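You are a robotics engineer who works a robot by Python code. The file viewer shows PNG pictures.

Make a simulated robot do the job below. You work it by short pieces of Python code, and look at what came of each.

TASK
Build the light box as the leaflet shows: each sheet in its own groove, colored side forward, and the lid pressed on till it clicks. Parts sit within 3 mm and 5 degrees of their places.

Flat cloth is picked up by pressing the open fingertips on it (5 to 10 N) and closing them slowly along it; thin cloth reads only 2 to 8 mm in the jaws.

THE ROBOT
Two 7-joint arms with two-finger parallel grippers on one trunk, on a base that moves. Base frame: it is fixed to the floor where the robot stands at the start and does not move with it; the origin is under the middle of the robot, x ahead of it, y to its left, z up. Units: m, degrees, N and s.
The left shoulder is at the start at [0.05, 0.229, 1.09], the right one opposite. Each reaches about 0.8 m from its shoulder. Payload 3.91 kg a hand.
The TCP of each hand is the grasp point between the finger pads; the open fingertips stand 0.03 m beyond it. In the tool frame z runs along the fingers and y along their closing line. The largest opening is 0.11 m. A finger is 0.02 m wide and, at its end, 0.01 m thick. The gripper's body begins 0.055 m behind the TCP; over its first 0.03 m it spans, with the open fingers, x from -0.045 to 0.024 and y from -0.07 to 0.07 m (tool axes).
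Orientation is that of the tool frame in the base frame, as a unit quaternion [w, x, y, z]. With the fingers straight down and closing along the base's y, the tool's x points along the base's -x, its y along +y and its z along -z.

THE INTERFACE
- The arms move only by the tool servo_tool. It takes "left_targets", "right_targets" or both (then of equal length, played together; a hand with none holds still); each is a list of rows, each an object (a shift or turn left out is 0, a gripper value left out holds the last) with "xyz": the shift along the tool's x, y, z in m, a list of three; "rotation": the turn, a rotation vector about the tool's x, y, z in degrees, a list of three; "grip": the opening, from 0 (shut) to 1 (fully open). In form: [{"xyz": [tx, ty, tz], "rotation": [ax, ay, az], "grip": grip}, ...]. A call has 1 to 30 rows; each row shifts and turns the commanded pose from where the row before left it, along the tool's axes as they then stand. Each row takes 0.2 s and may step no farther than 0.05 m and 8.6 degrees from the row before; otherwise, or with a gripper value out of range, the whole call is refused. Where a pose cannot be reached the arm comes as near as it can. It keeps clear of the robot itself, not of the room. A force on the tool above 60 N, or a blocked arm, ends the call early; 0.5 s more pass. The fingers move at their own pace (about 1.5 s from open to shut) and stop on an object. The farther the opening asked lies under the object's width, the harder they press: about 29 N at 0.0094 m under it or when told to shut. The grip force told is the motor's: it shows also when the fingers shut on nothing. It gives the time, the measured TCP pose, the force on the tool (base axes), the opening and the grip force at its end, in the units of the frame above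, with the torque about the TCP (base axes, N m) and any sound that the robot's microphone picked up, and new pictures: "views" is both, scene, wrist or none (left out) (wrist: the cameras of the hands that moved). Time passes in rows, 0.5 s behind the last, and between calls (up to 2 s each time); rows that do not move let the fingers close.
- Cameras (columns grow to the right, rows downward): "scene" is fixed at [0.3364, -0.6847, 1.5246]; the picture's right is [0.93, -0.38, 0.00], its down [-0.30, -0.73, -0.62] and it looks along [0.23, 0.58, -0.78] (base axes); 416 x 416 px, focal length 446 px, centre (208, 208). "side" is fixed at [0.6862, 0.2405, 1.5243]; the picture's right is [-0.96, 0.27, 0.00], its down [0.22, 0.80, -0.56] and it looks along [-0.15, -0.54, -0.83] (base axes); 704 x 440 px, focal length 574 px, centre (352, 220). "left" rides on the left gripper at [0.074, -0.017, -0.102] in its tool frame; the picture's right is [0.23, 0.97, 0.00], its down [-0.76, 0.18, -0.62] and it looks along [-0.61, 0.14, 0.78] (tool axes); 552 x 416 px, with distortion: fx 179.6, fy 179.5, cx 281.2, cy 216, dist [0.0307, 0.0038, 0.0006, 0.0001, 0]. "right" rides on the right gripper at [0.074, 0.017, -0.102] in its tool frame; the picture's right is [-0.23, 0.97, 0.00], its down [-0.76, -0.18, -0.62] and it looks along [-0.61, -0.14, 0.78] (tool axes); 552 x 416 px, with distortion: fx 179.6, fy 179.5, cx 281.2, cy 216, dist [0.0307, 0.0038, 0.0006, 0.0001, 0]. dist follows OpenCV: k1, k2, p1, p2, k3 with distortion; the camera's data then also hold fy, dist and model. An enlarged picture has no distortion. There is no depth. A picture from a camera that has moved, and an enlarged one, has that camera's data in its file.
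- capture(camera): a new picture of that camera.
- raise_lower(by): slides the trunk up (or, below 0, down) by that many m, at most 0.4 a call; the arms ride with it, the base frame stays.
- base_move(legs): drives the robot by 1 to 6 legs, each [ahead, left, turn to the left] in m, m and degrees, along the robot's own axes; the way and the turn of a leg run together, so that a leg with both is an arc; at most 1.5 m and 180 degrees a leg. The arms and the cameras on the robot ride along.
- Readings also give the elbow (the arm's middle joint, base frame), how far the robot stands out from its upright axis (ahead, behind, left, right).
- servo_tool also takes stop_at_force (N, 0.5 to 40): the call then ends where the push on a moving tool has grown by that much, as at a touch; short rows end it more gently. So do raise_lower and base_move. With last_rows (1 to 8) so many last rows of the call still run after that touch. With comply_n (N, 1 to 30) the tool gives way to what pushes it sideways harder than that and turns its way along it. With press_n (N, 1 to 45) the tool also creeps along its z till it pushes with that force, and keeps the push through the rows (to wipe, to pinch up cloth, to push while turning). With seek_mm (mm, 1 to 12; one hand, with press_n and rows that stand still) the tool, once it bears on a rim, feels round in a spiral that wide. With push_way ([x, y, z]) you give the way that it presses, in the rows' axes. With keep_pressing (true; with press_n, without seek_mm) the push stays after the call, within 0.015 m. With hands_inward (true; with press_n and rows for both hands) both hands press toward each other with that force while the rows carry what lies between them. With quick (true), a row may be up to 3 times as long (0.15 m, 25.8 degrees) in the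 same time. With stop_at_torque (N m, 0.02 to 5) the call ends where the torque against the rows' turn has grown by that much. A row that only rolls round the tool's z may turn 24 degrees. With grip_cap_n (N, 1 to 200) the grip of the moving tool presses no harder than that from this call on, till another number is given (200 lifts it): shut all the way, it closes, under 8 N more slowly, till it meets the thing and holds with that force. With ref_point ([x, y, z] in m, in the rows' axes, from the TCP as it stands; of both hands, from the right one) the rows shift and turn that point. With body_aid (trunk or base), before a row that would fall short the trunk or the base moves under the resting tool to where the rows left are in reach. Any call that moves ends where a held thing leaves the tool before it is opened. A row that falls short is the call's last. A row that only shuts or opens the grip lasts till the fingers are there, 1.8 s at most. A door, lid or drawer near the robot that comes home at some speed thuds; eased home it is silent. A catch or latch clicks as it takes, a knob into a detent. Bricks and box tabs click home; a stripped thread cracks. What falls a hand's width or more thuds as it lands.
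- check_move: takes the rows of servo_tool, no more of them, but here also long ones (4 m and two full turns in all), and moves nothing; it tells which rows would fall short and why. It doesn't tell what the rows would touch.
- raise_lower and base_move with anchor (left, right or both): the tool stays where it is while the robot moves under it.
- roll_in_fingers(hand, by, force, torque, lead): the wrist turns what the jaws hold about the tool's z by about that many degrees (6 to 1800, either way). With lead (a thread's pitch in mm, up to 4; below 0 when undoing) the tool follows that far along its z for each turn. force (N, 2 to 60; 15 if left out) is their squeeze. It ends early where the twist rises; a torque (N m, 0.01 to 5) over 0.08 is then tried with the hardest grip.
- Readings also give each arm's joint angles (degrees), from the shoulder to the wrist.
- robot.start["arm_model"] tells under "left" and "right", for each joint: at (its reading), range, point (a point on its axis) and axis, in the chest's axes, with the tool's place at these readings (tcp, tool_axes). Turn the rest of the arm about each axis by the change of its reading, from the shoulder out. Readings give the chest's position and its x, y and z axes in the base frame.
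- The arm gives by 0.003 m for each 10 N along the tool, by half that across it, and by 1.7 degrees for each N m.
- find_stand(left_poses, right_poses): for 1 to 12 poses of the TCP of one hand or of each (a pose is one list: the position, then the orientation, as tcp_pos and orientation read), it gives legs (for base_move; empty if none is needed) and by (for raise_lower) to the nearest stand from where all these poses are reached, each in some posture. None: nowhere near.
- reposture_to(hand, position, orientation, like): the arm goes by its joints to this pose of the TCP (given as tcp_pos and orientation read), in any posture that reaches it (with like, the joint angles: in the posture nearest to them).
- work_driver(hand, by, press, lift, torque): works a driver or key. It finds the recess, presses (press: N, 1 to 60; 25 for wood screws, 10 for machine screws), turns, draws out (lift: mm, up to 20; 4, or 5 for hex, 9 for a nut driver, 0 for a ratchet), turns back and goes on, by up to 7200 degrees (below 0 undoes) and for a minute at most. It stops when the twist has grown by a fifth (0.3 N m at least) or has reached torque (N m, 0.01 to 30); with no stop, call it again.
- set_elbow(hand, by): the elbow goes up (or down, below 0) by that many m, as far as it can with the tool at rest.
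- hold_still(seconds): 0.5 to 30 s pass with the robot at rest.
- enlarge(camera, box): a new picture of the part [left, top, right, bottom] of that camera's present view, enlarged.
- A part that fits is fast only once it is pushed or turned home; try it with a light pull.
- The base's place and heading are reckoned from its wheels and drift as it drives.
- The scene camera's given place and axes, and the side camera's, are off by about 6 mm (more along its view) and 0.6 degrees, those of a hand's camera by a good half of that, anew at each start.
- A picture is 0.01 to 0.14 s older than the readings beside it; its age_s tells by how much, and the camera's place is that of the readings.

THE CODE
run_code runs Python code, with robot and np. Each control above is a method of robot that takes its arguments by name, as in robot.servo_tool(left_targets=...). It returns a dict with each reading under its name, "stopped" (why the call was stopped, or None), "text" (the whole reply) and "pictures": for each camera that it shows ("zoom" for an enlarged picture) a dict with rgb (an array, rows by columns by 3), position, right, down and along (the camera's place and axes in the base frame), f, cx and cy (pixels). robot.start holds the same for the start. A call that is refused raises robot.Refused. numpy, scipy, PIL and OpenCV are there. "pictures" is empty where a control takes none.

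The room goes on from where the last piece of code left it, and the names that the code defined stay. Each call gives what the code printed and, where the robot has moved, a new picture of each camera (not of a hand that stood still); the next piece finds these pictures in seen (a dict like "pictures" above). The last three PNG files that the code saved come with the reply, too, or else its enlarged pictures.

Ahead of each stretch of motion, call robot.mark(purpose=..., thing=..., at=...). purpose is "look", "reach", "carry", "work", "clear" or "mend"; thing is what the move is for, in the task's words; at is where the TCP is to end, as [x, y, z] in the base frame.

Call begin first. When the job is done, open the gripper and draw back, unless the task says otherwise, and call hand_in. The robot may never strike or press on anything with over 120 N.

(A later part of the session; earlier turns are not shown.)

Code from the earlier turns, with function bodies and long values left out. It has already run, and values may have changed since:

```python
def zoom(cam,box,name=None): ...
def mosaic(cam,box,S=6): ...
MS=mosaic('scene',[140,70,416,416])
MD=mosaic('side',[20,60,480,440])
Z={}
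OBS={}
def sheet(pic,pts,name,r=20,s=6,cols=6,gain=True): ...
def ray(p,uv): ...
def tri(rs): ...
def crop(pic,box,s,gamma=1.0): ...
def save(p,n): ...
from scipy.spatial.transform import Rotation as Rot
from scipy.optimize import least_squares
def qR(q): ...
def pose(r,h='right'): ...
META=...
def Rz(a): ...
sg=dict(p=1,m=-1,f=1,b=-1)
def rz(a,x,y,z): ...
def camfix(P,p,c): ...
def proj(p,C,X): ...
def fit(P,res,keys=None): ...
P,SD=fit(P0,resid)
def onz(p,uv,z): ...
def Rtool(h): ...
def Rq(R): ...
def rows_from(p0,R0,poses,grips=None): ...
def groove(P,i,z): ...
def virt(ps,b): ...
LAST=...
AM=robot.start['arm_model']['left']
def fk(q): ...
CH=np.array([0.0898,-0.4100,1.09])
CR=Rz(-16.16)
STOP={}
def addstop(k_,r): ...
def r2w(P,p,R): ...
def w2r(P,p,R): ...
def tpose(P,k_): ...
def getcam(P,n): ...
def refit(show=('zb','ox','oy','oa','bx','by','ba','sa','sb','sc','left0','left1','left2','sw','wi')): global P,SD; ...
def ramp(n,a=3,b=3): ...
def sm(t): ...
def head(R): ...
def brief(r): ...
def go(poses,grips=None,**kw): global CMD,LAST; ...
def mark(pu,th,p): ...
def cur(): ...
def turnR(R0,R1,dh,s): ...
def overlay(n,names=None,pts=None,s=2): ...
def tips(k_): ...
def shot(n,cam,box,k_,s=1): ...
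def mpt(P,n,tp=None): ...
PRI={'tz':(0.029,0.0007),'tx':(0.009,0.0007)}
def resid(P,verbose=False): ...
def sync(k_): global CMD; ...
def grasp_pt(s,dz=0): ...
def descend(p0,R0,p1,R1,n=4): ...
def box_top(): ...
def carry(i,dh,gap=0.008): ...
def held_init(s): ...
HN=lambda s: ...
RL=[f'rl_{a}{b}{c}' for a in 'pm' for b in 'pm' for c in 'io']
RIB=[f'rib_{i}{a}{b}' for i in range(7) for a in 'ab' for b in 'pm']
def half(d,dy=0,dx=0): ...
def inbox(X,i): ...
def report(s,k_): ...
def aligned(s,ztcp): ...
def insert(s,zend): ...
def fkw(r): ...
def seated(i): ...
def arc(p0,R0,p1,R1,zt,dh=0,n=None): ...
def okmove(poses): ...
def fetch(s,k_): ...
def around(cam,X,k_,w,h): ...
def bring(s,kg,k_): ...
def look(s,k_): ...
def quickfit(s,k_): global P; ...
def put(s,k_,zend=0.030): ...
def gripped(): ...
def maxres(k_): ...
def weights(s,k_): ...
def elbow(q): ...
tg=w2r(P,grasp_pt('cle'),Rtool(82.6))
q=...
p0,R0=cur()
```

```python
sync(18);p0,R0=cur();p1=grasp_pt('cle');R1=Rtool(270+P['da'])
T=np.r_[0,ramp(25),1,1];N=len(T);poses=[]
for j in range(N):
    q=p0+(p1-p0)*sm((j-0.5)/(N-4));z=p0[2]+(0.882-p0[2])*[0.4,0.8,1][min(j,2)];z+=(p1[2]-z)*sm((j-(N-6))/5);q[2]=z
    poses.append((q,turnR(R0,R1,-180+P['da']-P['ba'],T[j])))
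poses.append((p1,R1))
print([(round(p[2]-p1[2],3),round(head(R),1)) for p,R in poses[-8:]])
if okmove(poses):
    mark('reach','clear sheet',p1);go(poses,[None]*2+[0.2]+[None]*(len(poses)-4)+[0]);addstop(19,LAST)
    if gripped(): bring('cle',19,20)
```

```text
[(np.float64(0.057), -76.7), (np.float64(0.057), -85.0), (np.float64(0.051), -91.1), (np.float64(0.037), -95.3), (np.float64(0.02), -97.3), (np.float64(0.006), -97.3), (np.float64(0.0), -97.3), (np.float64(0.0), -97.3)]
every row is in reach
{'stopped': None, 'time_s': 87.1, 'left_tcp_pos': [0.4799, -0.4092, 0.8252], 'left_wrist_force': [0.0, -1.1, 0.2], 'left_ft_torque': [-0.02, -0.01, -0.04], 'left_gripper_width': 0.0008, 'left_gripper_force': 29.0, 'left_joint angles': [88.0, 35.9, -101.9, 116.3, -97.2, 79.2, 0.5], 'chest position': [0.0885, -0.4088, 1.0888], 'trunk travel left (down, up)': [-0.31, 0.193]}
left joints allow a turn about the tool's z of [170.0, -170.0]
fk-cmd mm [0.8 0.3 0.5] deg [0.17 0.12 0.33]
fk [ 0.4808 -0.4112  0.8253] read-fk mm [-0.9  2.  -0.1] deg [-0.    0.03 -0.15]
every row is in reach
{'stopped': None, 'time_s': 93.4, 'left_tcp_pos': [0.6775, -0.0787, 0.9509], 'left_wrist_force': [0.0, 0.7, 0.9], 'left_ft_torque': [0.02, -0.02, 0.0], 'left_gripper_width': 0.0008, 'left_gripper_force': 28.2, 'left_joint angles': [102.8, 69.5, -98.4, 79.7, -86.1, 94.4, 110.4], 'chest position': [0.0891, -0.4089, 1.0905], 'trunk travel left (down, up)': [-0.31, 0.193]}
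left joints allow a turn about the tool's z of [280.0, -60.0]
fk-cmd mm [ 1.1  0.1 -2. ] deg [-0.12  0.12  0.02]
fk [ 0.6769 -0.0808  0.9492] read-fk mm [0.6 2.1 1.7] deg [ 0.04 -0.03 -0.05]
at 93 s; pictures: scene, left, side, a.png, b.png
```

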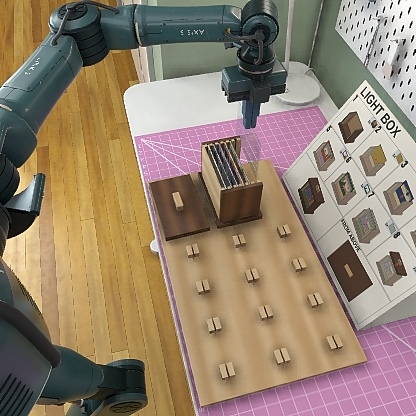

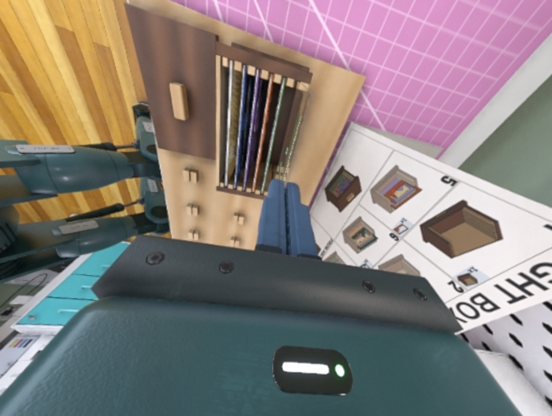

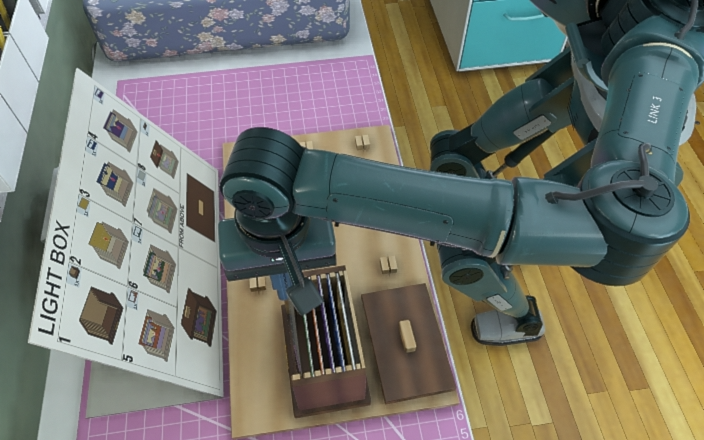

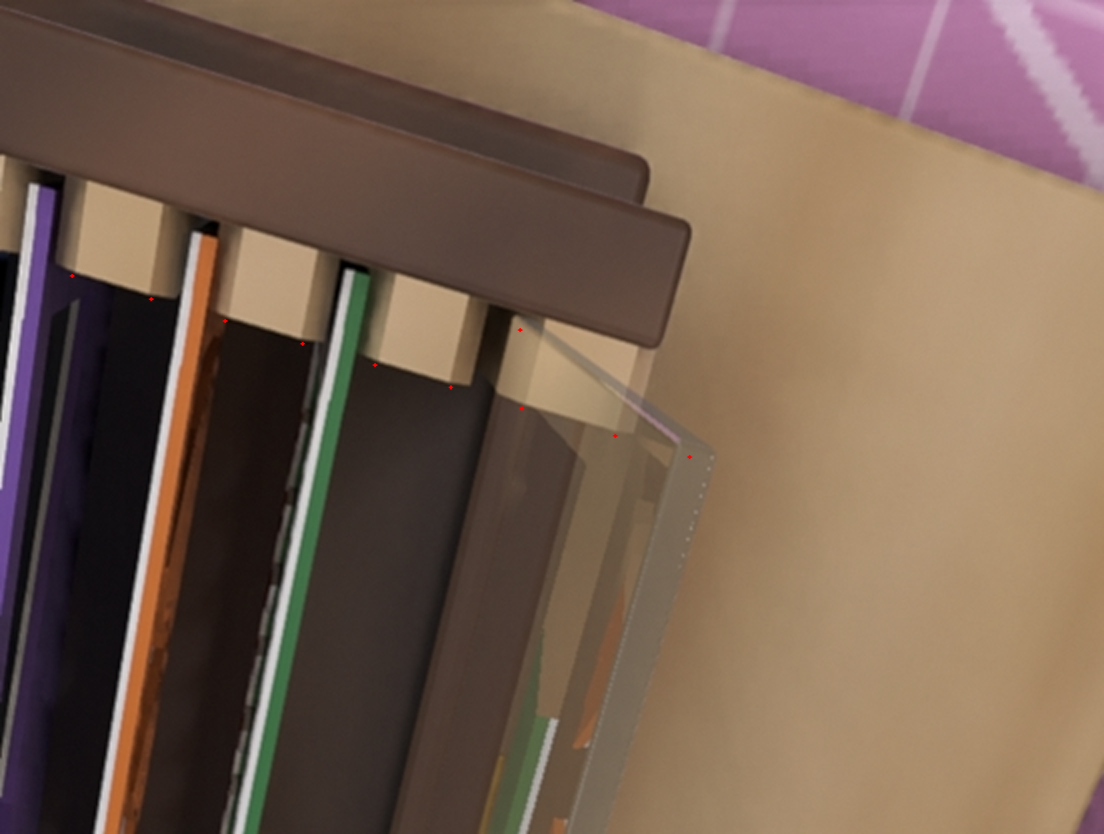

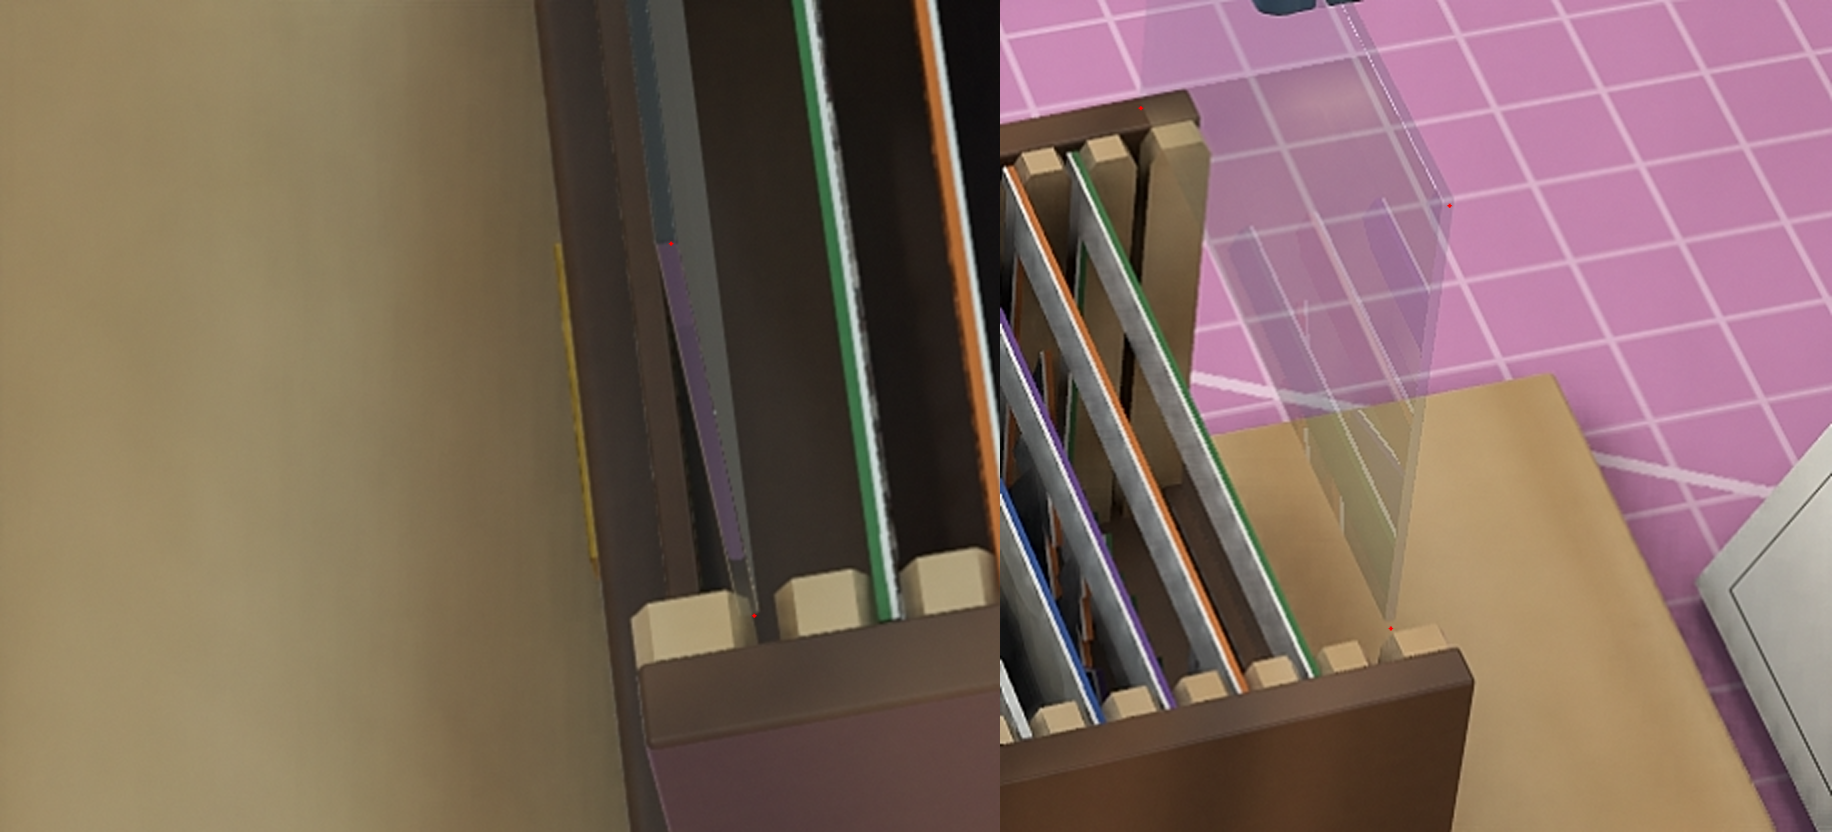

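```python
OBS['L20']=half(dict(hcle_bp=(524,317),hcle_tp=(698,446),rib_3ap=(72,270),rib_3bp=(151,293),rib_4ap=(226,315),rib_4bp=(303,338),rib_5ap=(376,359),rib_5bp=(452,381),rib_6bp=(618,429)))
OBS['D20']=half(dict(hcle_tp=(666,243),hcle_bp=(749,618)))
OBS['S20']=half(dict(hcle_bm=(1391,621),hcle_tm=(1448,197)),0,1000)
weights('cle',20);quickfit('cle',20)
if maxres(20)<5: put('cle',20,0.0305)
```

```text
L20 max px 0.87
D20 max px 2.17
S20 max px 1.56
[0.57, 0.01, 19.37, 0.11, 3.55, 0.12]
hcle_tp [  1.17  69.75 107.77]
hcle_tm [  1.14 -68.01 107.69]
hcle_bp [ 0.97 69.81  7.51]
hcle_bm [  0.94 -67.95   7.43]
tcp [  1.18   0.35 127.1 ] e [0.04, -0.3, 0.03, -0.89, 0.31, -0.26]
{'stopped': None, 'time_s': 98.0, 'left_tcp_pos': [0.675, -0.0827, 0.854], 'left_wrist_force': [0.1, 1.0, 0.1], 'left_ft_torque': [0.02, 0.01, -0.03], 'left_gripper_width': 0.0008, 'left_gripper_force': 29.2, 'left_joint angles': [93.3, 69.4, -103.0, 80.3, -87.0, 80.4, 110.7], 'chest position': [0.0891, -0.4089, 1.0901], 'trunk travel left (down, up)': [-0.31, 0.193]}
left joints allow a turn about the tool's z of [280.0, -60.0]
fk-cmd mm [ 0.3 -1.5  0.5] deg [ 0.05  0.02 -0.16]
{'stopped': None, 'time_s': 98.5, 'left_tcp_pos': [0.675, -0.0827, 0.854], 'left_wrist_force': [-0.5, -0.1, -0.6], 'left_ft_torque': [-0.03, 0.0, 0.0], 'left_gripper_width': 0.0177, 'left_gripper_force': 0.1, 'left_joint angles': [93.3, 69.4, -103.0, 80.3, -87.0, 80.4, 110.7], 'chest position': [0.089, -0.4089, 1.0901], 'trunk travel left (down, up)': [-0.31, 0.193]}
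left_mean force [0.3, -0.15, -0.24]
right_mean force [-0.02, 0.36, -0.26]
left joints allow a turn about the tool's z of [280.0, -60.0]
fk-cmd mm [ 0.3 -1.5  0.5] deg [ 0.05  0.02 -0.16]
fk [ 0.676  -0.083   0.8534] read-fk mm [-1.   0.3  0.6] deg [0.08 0.05 0.13]
at 99 s; pictures: scene, left, side, a.png
```

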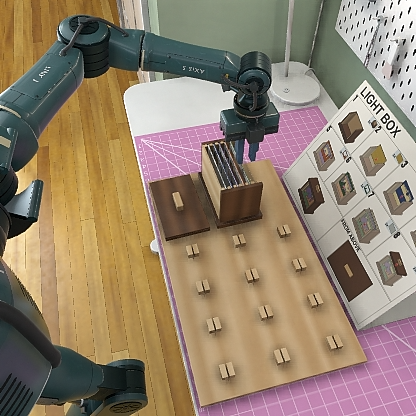

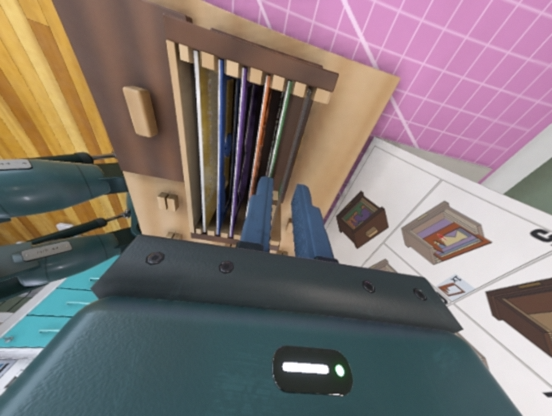

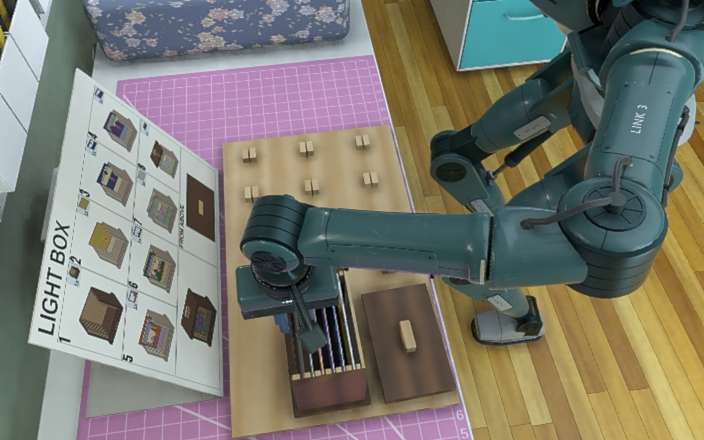

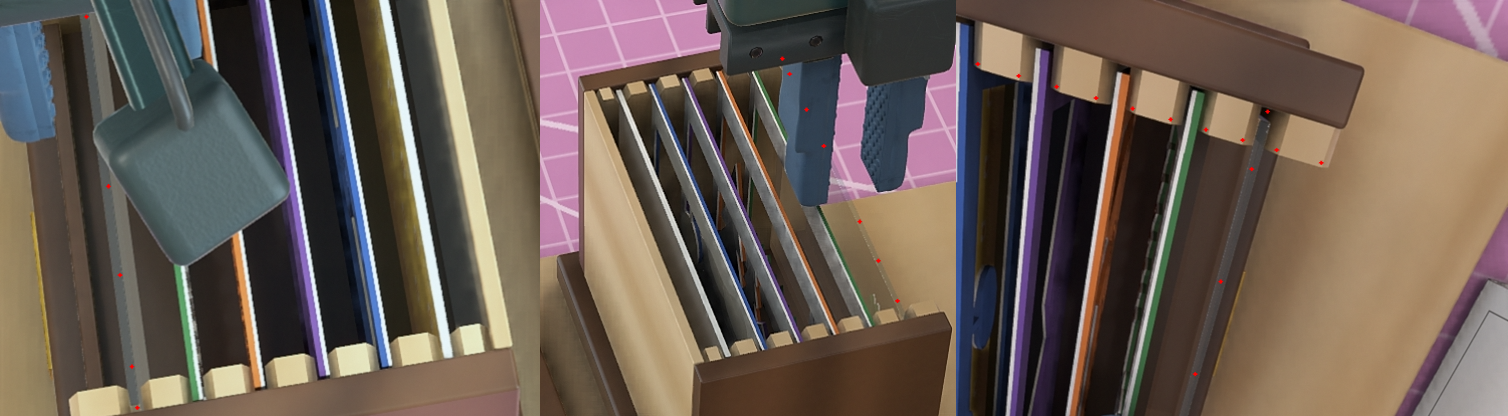

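```python
shot('Sr','scene',[225,150,270,195],21);shot('Lr','left',[275,65,340,114],21)
def stretch(im): 
    lo,hi=np.percentile(im,1),np.percentile(im,99.5);return ((im.astype(float)-lo)/(hi-lo)*255).clip(0,255).astype(np.uint8)
save(np.hstack([stretch(overlay('Sr',[],seated(5))),stretch(overlay('Lr',RIB,seated(5))[:832])]),'a.png')
def lidpt(x,y,z): return np.array([P['lx'],P['ly'],P['zb']])+rz(P['la'],x,y,z)
print({a:round(float(P[a]),4) for a in('lx','ly','la','lw','ld','lh','bw','bd','bh')})
kn={f'{a}{b}{c}':lidpt(a*0.008,b*0.022,P['lh']+c*0.016) for a in(-1,1) for b in(-1,1) for c in (0,1)}
save(np.hstack([overlay('KS',[],kn,1)[:800],overlay('KD',[],kn,1)[:800],overlay('KL',[],kn,2)[:800,250:800]]),'b.png')
```

```text
{'lx': 0.5201, 'ly': -0.0562, 'la': -4.9137, 'lw': 0.0844, 'ld': 0.0513, 'lh': 0.0129, 'bw': 0.0788, 'bd': 0.0457, 'bh': 0.1179}
at 99 s; pictures: a.png, b.png
```

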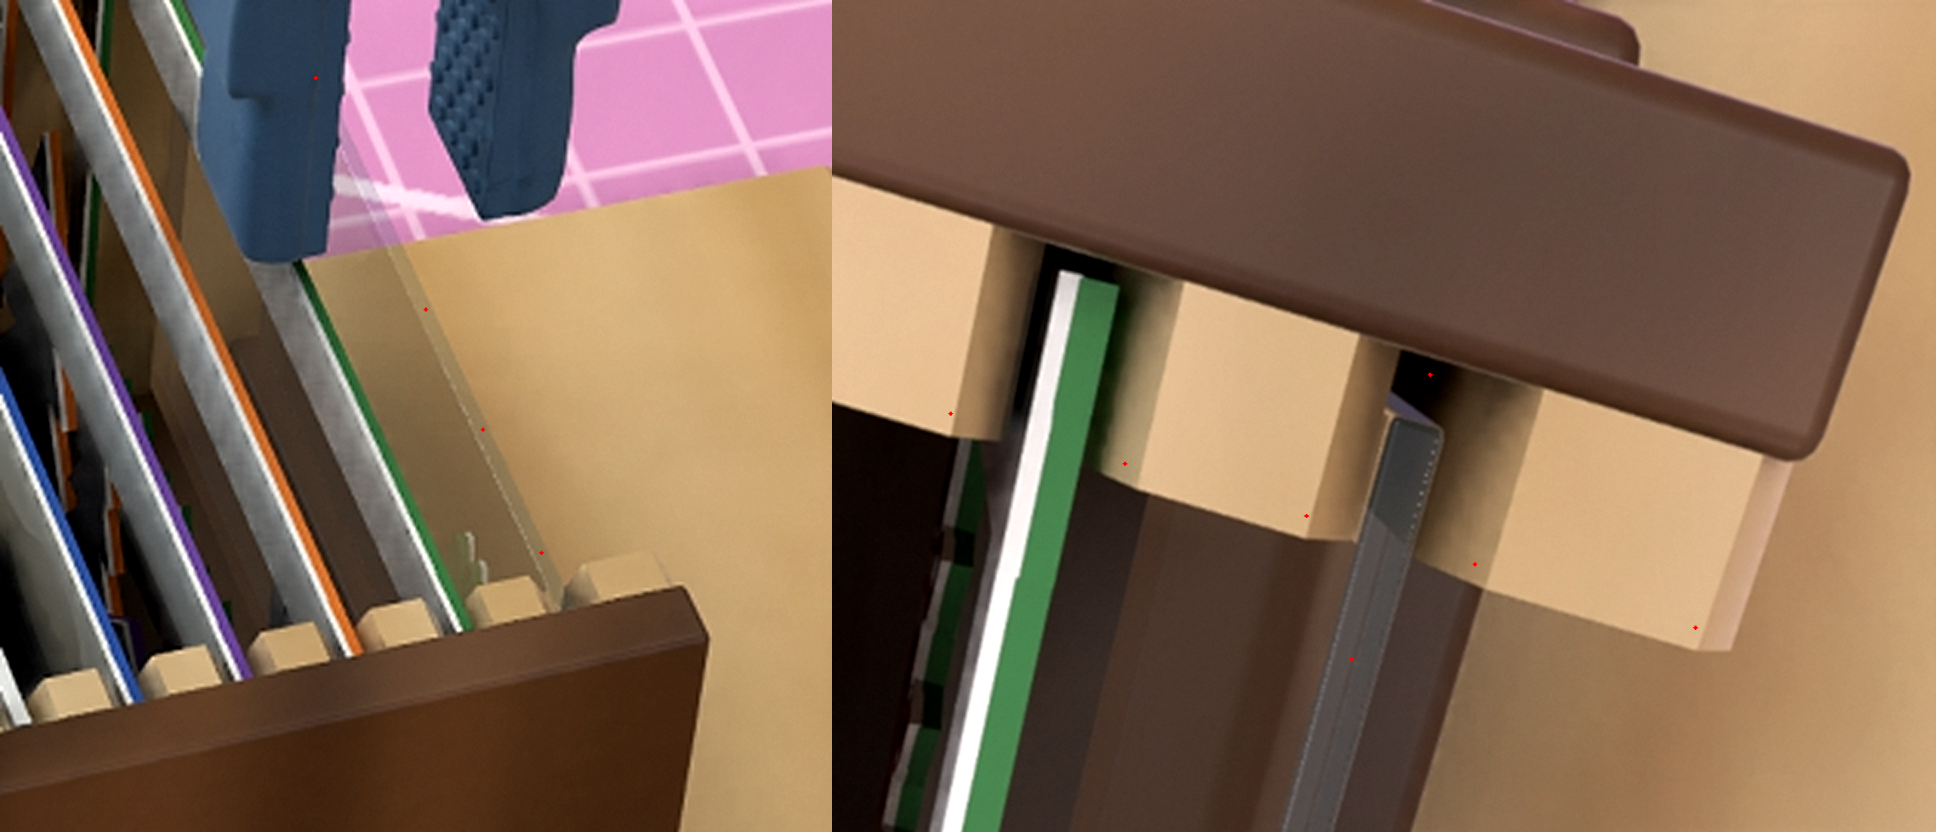

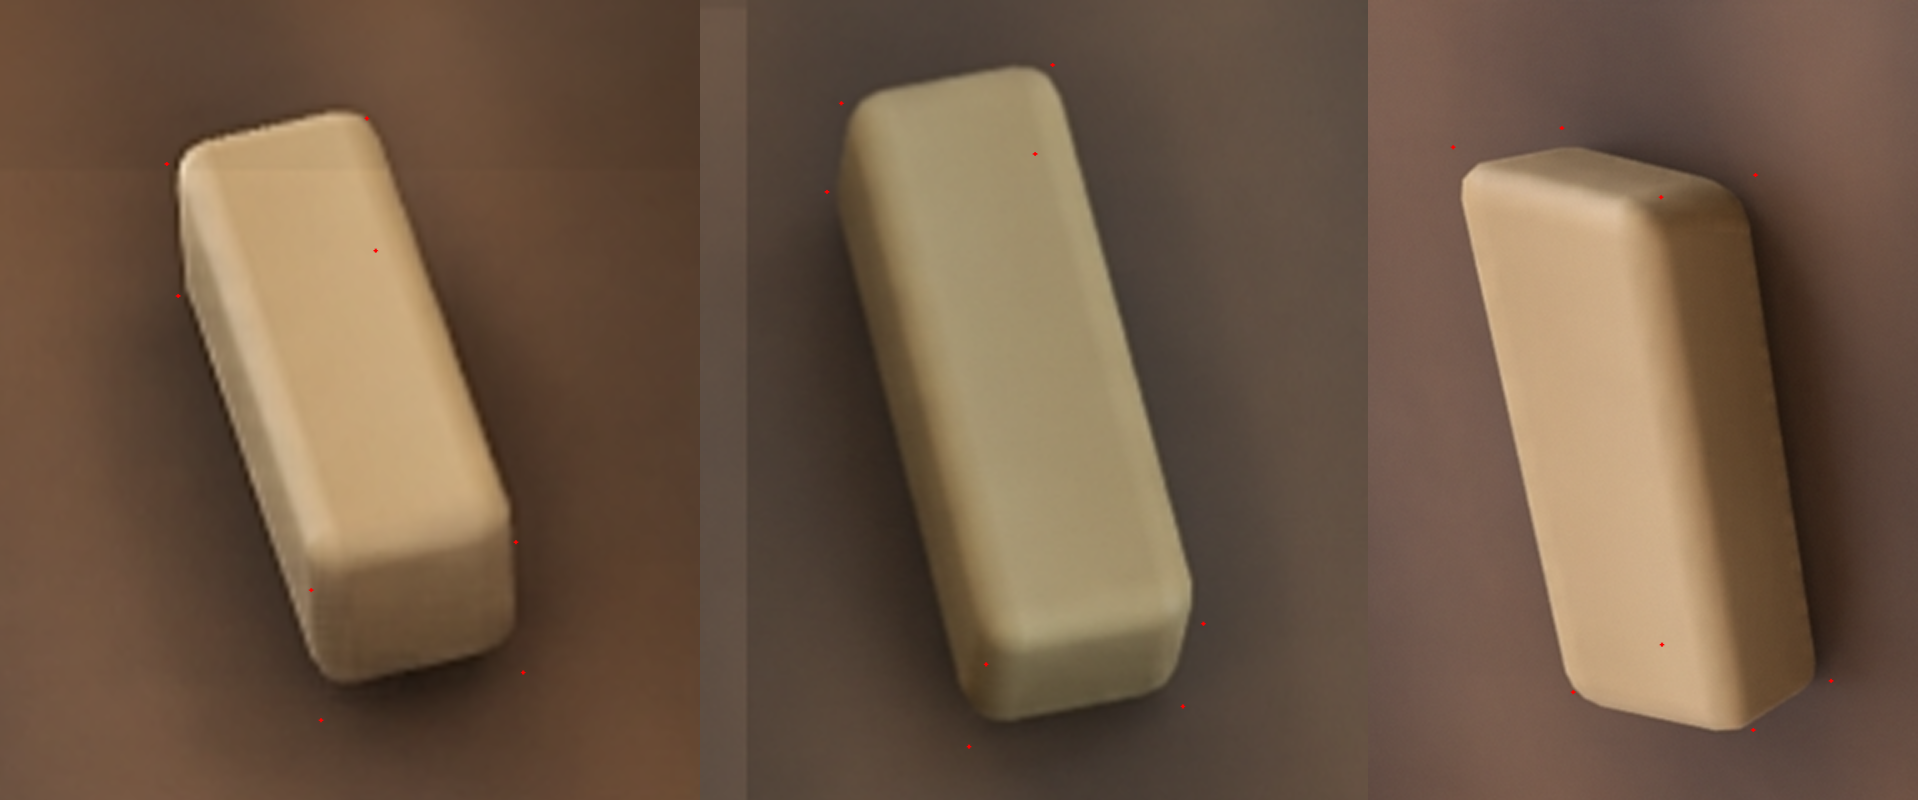

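```python
sync(21);p0,R0=cur();p1=lidpt(0,0,0.014+0.032);R1=Rtool(90+P['la'])
sx=[0,0.1,0.32,0.6,0.83,0.96,1,1,1,1,1];zs=[0.864,0.873,0.876,0.873,0.86,0.835,0.805,0.779,0.762,p1[2]+0.003,p1[2]]
poses=[(np.r_[(p0+(p1-p0)*s)[:2],z],turnR(R0,R1,0,s)) for s,z in zip(sx,zs)]+[(p1,R1)]
if okmove(poses):
    mark('reach','lid',p1);go(poses,[None,0.25,0.33]+[None]*8+[0]);addstop(22,LAST)
    LID=['lid_pp','lid_pm','lid_mp','lid_mm']
    shot('L22','left',[200,25,400,175],22);save(overlay('L22',LID),'a.png')
```

```text
every row is in reach
{'stopped': None, 'time_s': 101.7, 'left_tcp_pos': [0.5193, -0.0634, 0.7504], 'left_wrist_force': [0.2, 0.6, 0.5], 'left_ft_torque': [0.01, -0.02, -0.02], 'left_gripper_width': 0.0152, 'left_gripper_force': 28.7, 'left_joint angles': [80.9, 90.4, -110.1, 111.1, -101.6, 62.5, 124.8], 'chest position': [0.089, -0.4089, 1.0901], 'trunk travel left (down, up)': [-0.31, 0.193]}
left joints allow a turn about the tool's z of [290.0, -40.0]
fk-cmd mm [ 0.  -0.8 -0.7] deg [-0.07 -0.48 -0.1 ]
fk [ 0.5211 -0.0646  0.7499] read-fk mm [-1.8  1.2  0.5] deg [ 0.13  0.07 -0.03]
at 102 s; pictures: scene, left, side, a.png
```

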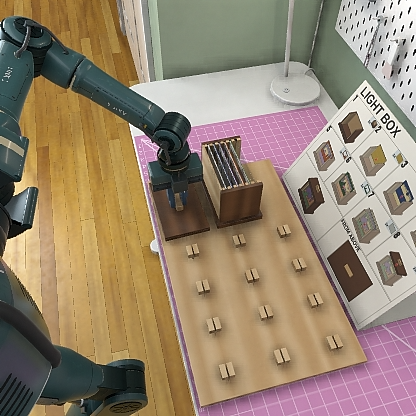

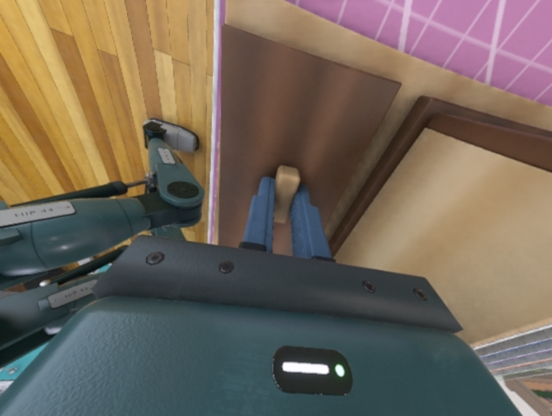

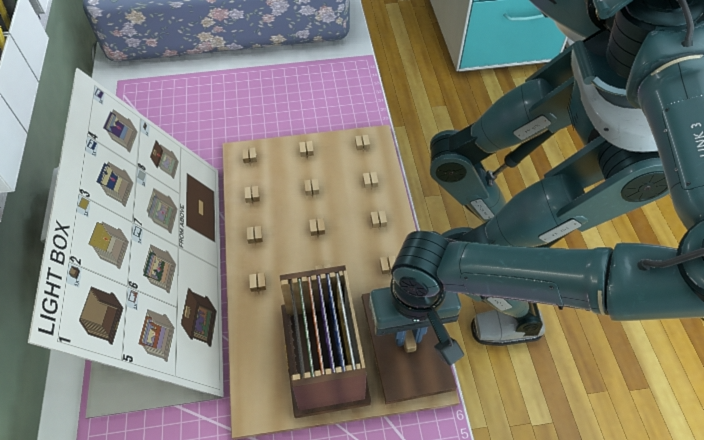

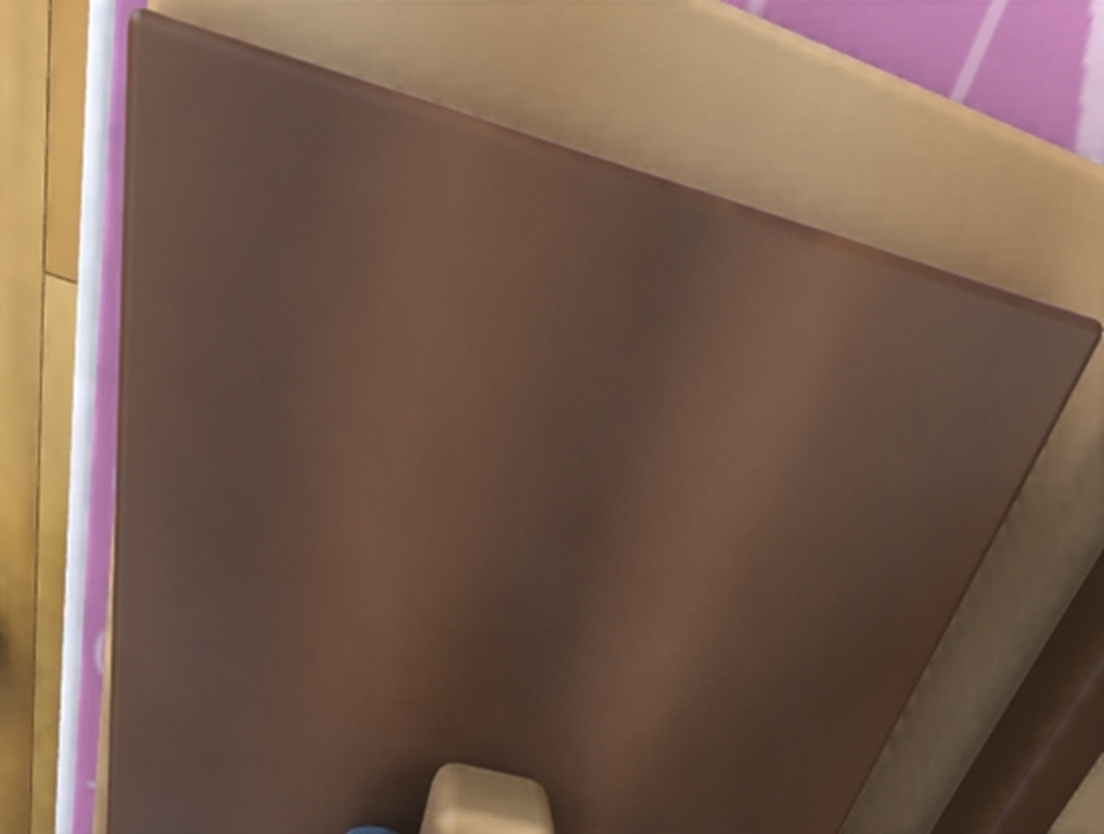

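```python
sync(22);p0,R0=cur();HL=p0[2]-P['zb'];print(HL)
p1=np.array([P['bx'],P['by'],box_top()+HL+0.008]);R1=Rtool(90+P['ba'])
sx=[0,0,0,0,0.02,0.1,0.3,0.55,0.78,0.93,0.99,1,1];zs=[p0[2]+d for d in (0.008,0.03,0.065,0.1,0.126,0.139,0.143,0.143,0.141,0.137,0.131)]+[p1[2]+0.001,p1[2]]
poses=[(np.r_[(p0+(p1-p0)*s)[:2],z],turnR(R0,R1,0,s)) for s,z in zip(sx,zs)]
_mpt2=mpt
def mpt(P,n,tp=None):
    a,b=n.split('_')
    if a=='hlid':  # t/b, sign along tool x, sign along tool y
        Q=Rot.from_rotvec([P[a+'3'],P[a+'4'],P[a+'5']]).as_matrix()
        return tp[0]+tp[1]@(np.array([P[a+'0'],P[a+'1'],P[a+'2']])+Q@np.array([sg[b[1]]*P['lw'],sg[b[2]]*P['ld'],-P['lh'] if b[0]=='t' else 0]))
    return _mpt2(P,n,tp)
held_init('lid');P['hlid2']=HL;PRI['hlid2']=(HL,0.002)
HLID=[f'hlid_{a}{b}{c}' for a in 'tb' for b in 'pm' for c in 'pm']
if okmove(poses):
    mark('carry','lid',p1);go(poses);addstop(23,LAST)
    shot('D23','side',[272,335,389,408],23);shot('S23','scene',[203,150,272,219],23);shot('L23','left',[190,5,430,185],23)
    save(overlay('D23',HLID),'a.png');save(overlay('S23',HLID),'b.png');save(overlay('L23',HLID[:4]+['brd_pp','brd_mp']),'c.png')
```

```text
0.04544398601343391
every row is in reach
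{'stopped': None, 'time_s': 104.5, 'left_tcp_pos': [0.6455, -0.0751, 0.8772], 'left_wrist_force': [-0.9, -0.5, -0.2], 'left_ft_torque': [0.01, 0.02, 0.03], 'left_gripper_width': 0.0152, 'left_gripper_force': 28.9, 'left_joint angles': [91.0, 75.7, -95.4, 88.9, -89.5, 85.9, 113.5], 'chest position': [0.0891, -0.4089, 1.0901], 'trunk travel left (down, up)': [-0.31, 0.193]}
left joints allow a turn about the tool's z of [280.0, -50.0]
fk-cmd mm [1.6 1.7 0.3] deg [ 0.01  0.36 -0.02]
fk [ 0.6452 -0.076   0.8762] read-fk mm [0.3 0.9 1. ] deg [ 0.09  0.04 -0.09]
at 105 s; pictures: scene, left, side, a.png, b.png, c.png
```

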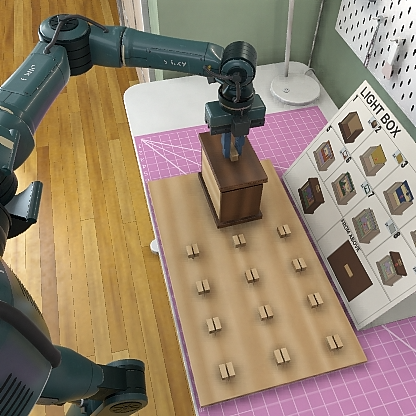

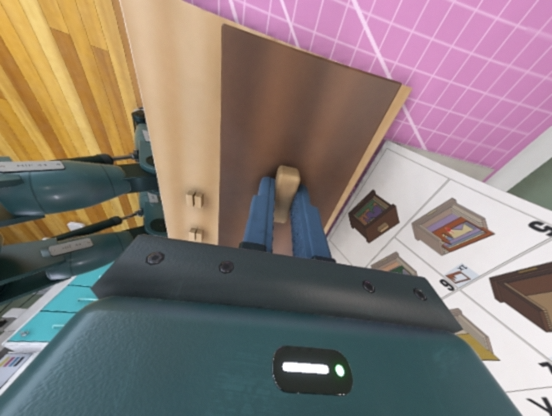

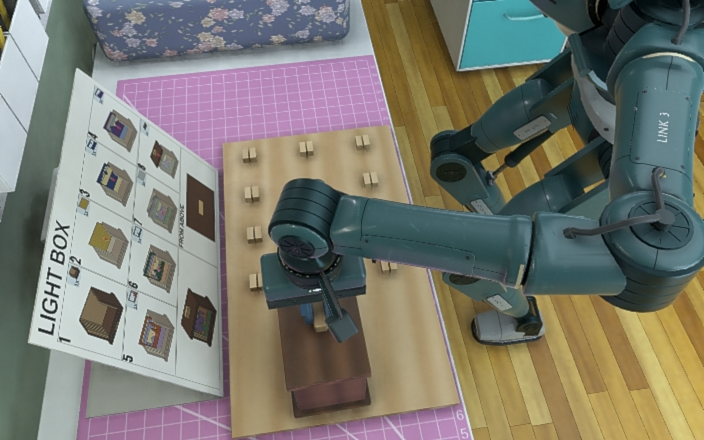

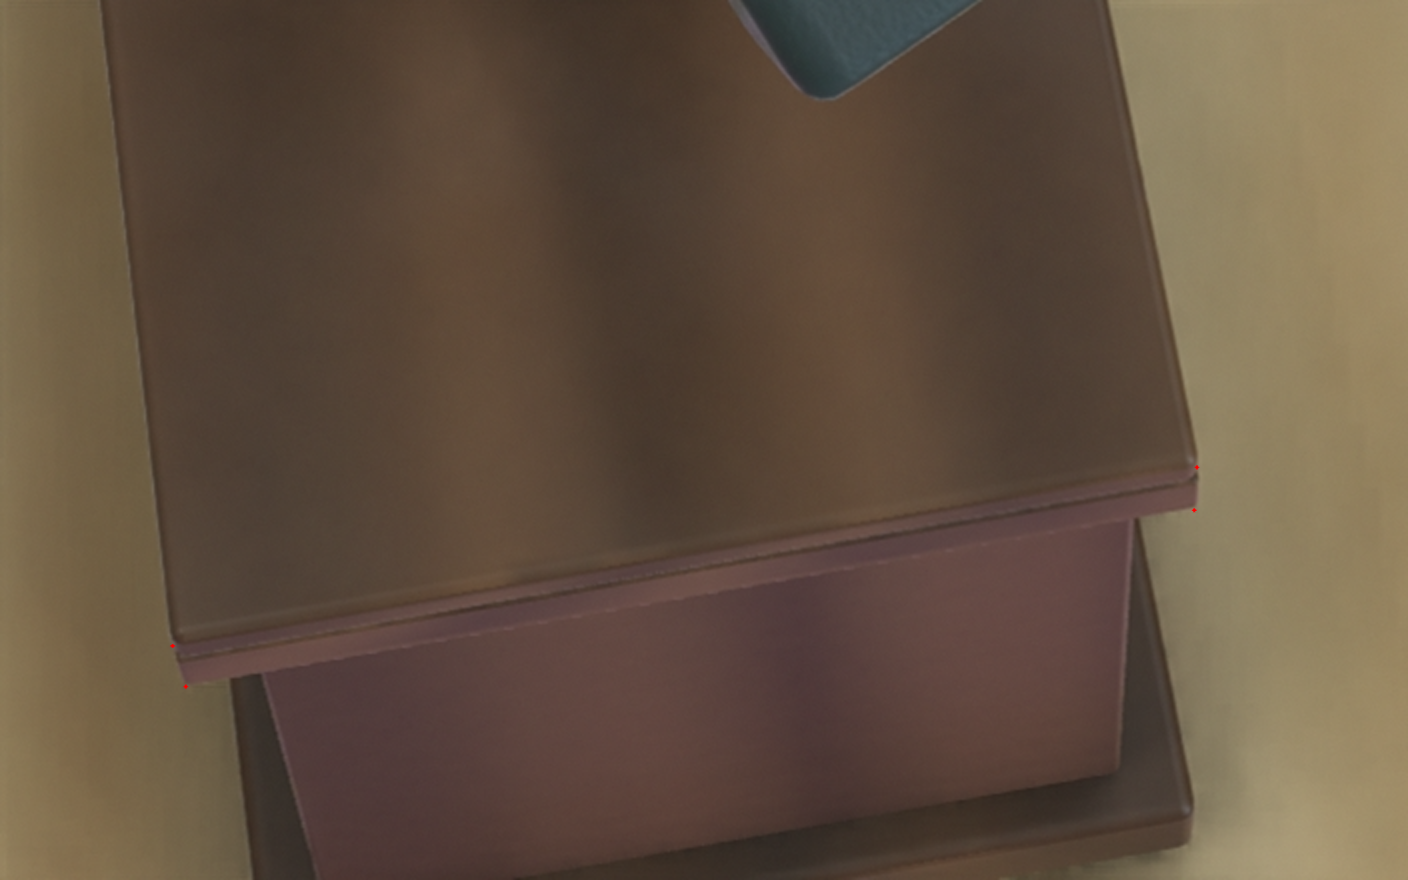

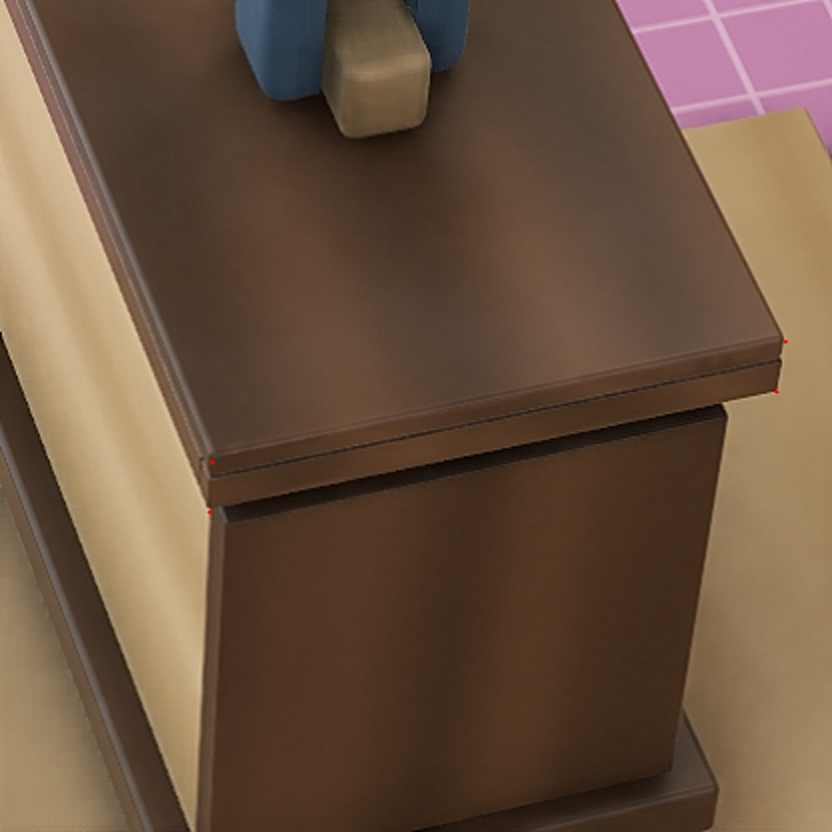

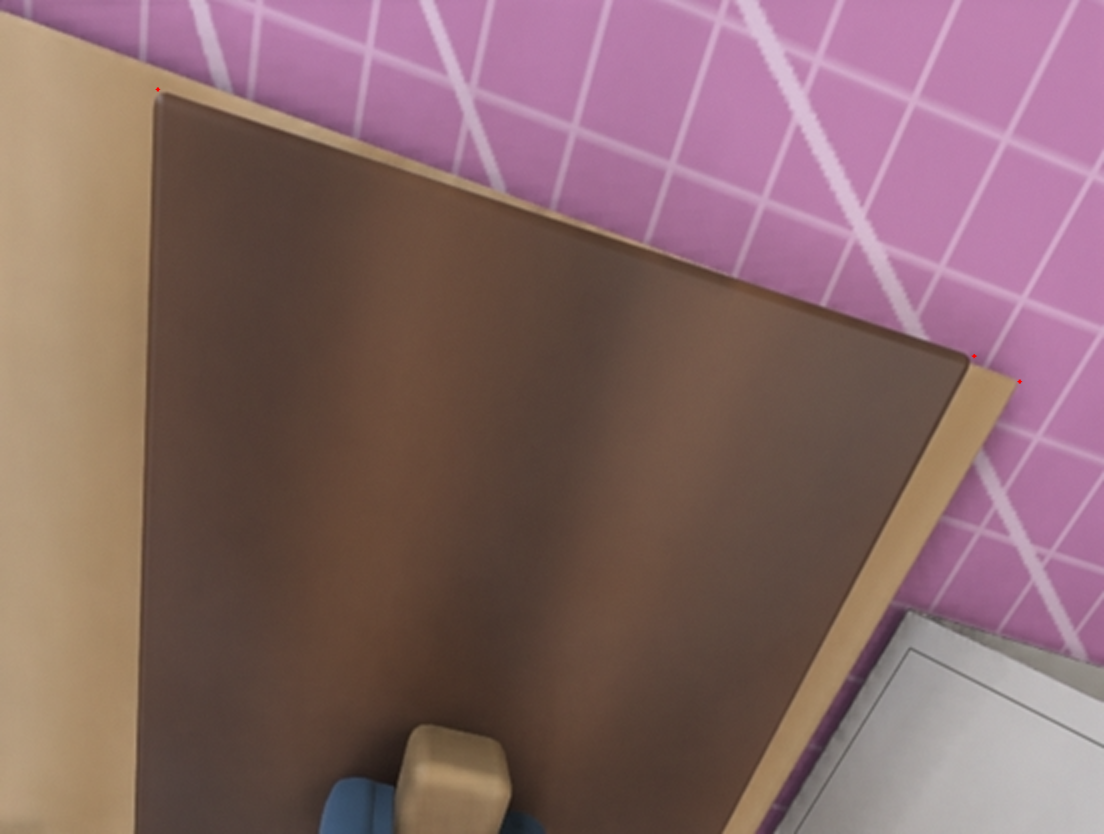

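```python
OBS['D23']=half(dict(hlid_tpp=(173,644),hlid_bpp=(185,685),hlid_tpm=(1198,463),hlid_bpm=(1196,507)))
OBS['S23']=half(dict(hlid_tmm=(212,459),hlid_bmm=(210,510),hlid_tmp=(784,339),hlid_bmp=(777,391)))
OBS['L23']=half(dict(hlid_tpm=(156,90),hlid_tpp=(973,356),brd_pp=(1019,379)))
quickfit_report=report
def report(s,k_):
    tp=tpose(P,k_)
    for a in HLID[4:]: print(a,inbox(mpt(P,a,tp),2.5).round(2))
    print('mid',inbox(np.mean([mpt(P,a,tp) for a in HLID[4:]],0),2.5).round(2),'tcp',inbox(tp[0],2.5).round(2))
quickfit('lid',23)
shot('D23b','side',[260,268,377,341],23);shot('S23b','scene',[196,105,265,174],23)
save(np.hstack([overlay('D23b',RL[:4])[:832,:1150],overlay('S23b',RL[4:]+HLID)]),'a.png')
```

```text
L23 max px 0.88
D23 max px 0.81
S23 max px 0.94
[-0.09, -0.13, 45.06, 3.42, -1.98, -0.55]
hlid_bpp [52.46 86.23  8.4 ]
hlid_bpm [-50.11  86.29   9.4 ]
hlid_bmp [ 52.36 -82.56   8.77]
hlid_bmm [-50.22 -82.49   9.77]
mid [1.12 1.87 9.08] tcp [ 1.53  1.97 54.14]
at 105 s; pictures: a.png
```

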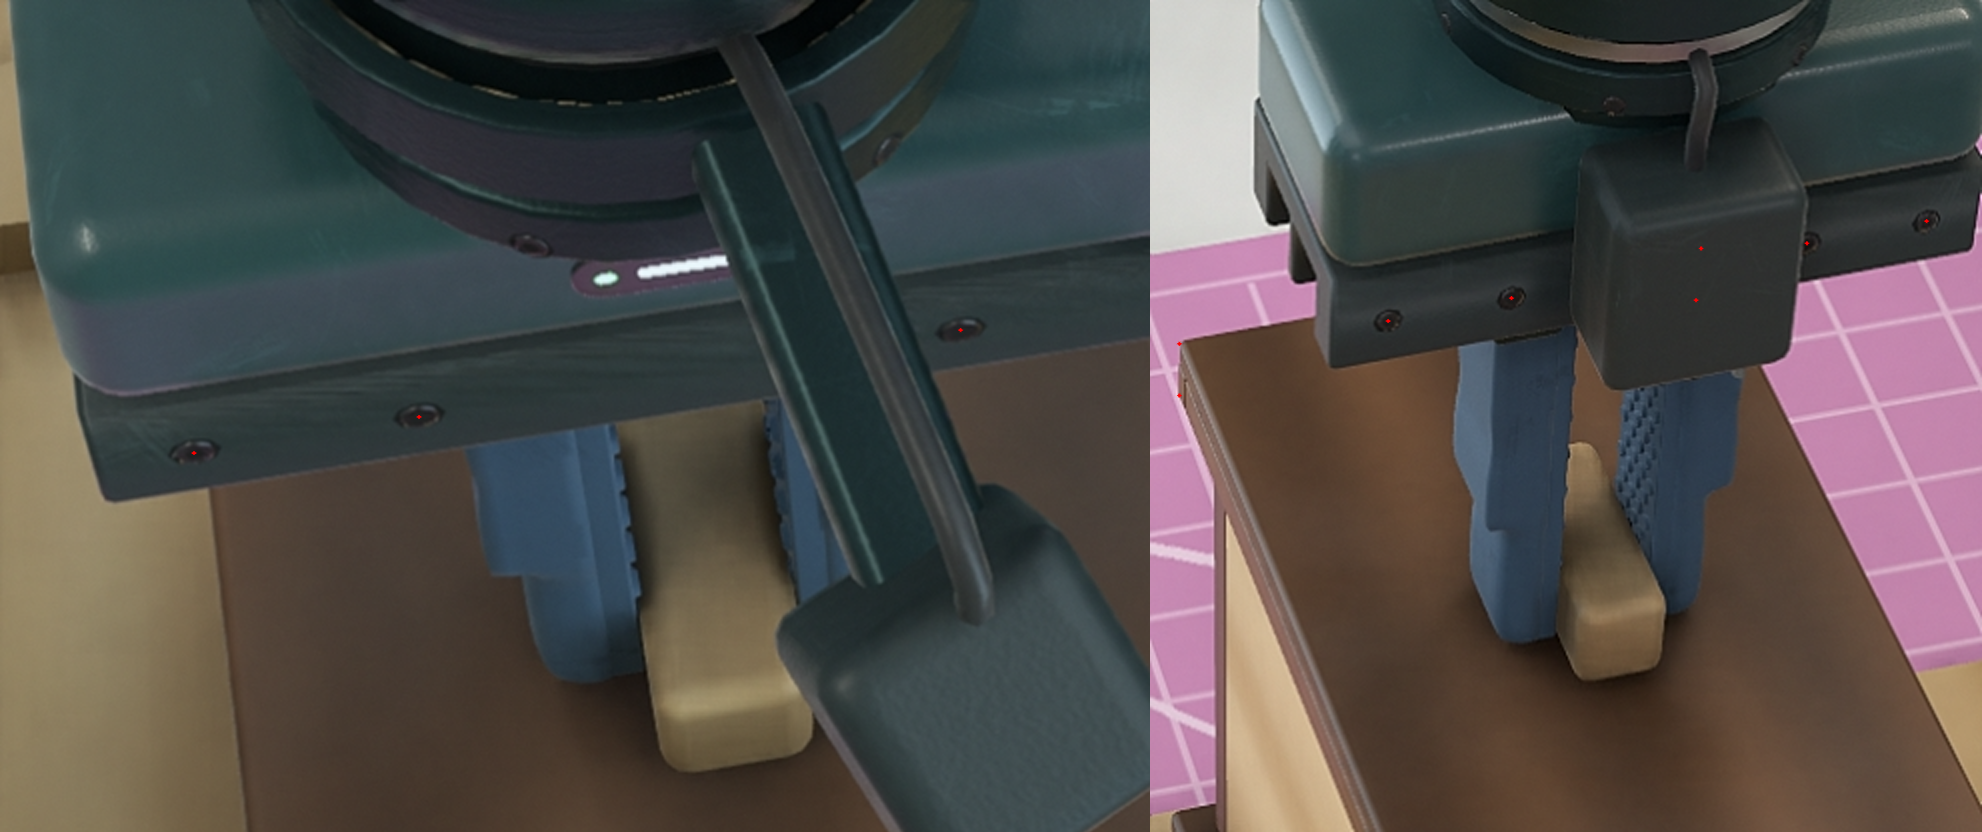

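```python
def lidpose(zbot):
    R1=Rtool(90+P['ba'])@Rot.from_rotvec([P['hlid3']*0.5,P['hlid4']*0.5,P['hlid5']]).as_matrix().T
    return np.array([P['bx'],P['by'],box_top()+zbot])-R1@np.array([P['hlid0'],P['hlid1'],P['hlid2']]),R1
sync(23);poses=[lidpose(z/1000) for z in (7,5,3.5,2,0.5,-1,-2.5,-4,-5.5,-7,-8,-9)]
mark('carry','lid',poses[-1][0]);r=go(poses,stop_at_force=5);print(r['text'][:300]);addstop(24,LAST);report('lid',24)
def lidlook(k_):
    shot(f'D{k_}','side',[272,335,389,408],k_);shot(f'S{k_}','scene',[203,150,272,219],k_)
    save(np.hstack([overlay(f'D{k_}',HLID)[:832,100:1250],overlay(f'S{k_}',HLID)]),'a.png')
lidlook(24)
```

```text
{'stopped': "stopped in row 12 (left hand): the force on the tool changed by as much as was asked; the commanded pose now lies on the row's line, as far along as the tool got", 'time_s': 107.5, 'left_tcp_pos': [0.6437, -0.0783, 0.8621], 'left_wrist_force': [0.9, -0.1, 0.2], 'left_ft_torque': [0.02, -0.04, -0.01], 'left_gripper_width': 0.0152, 'left_gripper_force': 28.9, 'left_joint angles': [89.2, 75.9, -95.9, 89.7, -90.2, 83.1, 114.1], 'chest position': [0.089, -0.409, 1.09], 'trunk travel left (down, up)': [-0.31, 0.193]}
left joints allow a turn about the tool's z of [280.0, -50.0]
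stopped in row 12 (left hand) the force on the tool changed by as much as was asked; the commanded pose now lies on the row's line, as far along as the tool got
fk-cmd mm [ 0.  -0.5  2.5] deg [-0.13 -0.11 -0.04]
time_s: 107.5
left_tcp_pos: [0.6437, -0.0783, 0.8621]
left_orientation: [0.002, 0.743, 0.669, 0.001]
left_wrist_force: [0.9, -0.1, 0.2]
left_ft_torque: [0.02, -0.04, -0.01]
left_gripper_width: 0.0152
left_gripper_force: 28.9
left_joint angles: [89.2, 75.9, -95.9, 89.7, -90.2, 83.1, 114.1]
left_elbow
fk [ 0.6437 -0.0781  0.861 ] read-fk mm [-0.  -0.2  1.1] deg [-0.01 -0.02 -0.11]
hlid_bpp [51.66 83.71 -6.49]
hlid_bpm [-50.92  83.85  -6.56]
hlid_bmp [ 51.43 -85.08  -5.97]
hlid_bmm [-51.15 -84.94  -6.03]
mid [ 0.25 -0.61 -6.26] tcp [ 0.2  -0.47 38.8 ]
at 108 s; pictures: scene, left, side, a.png
```

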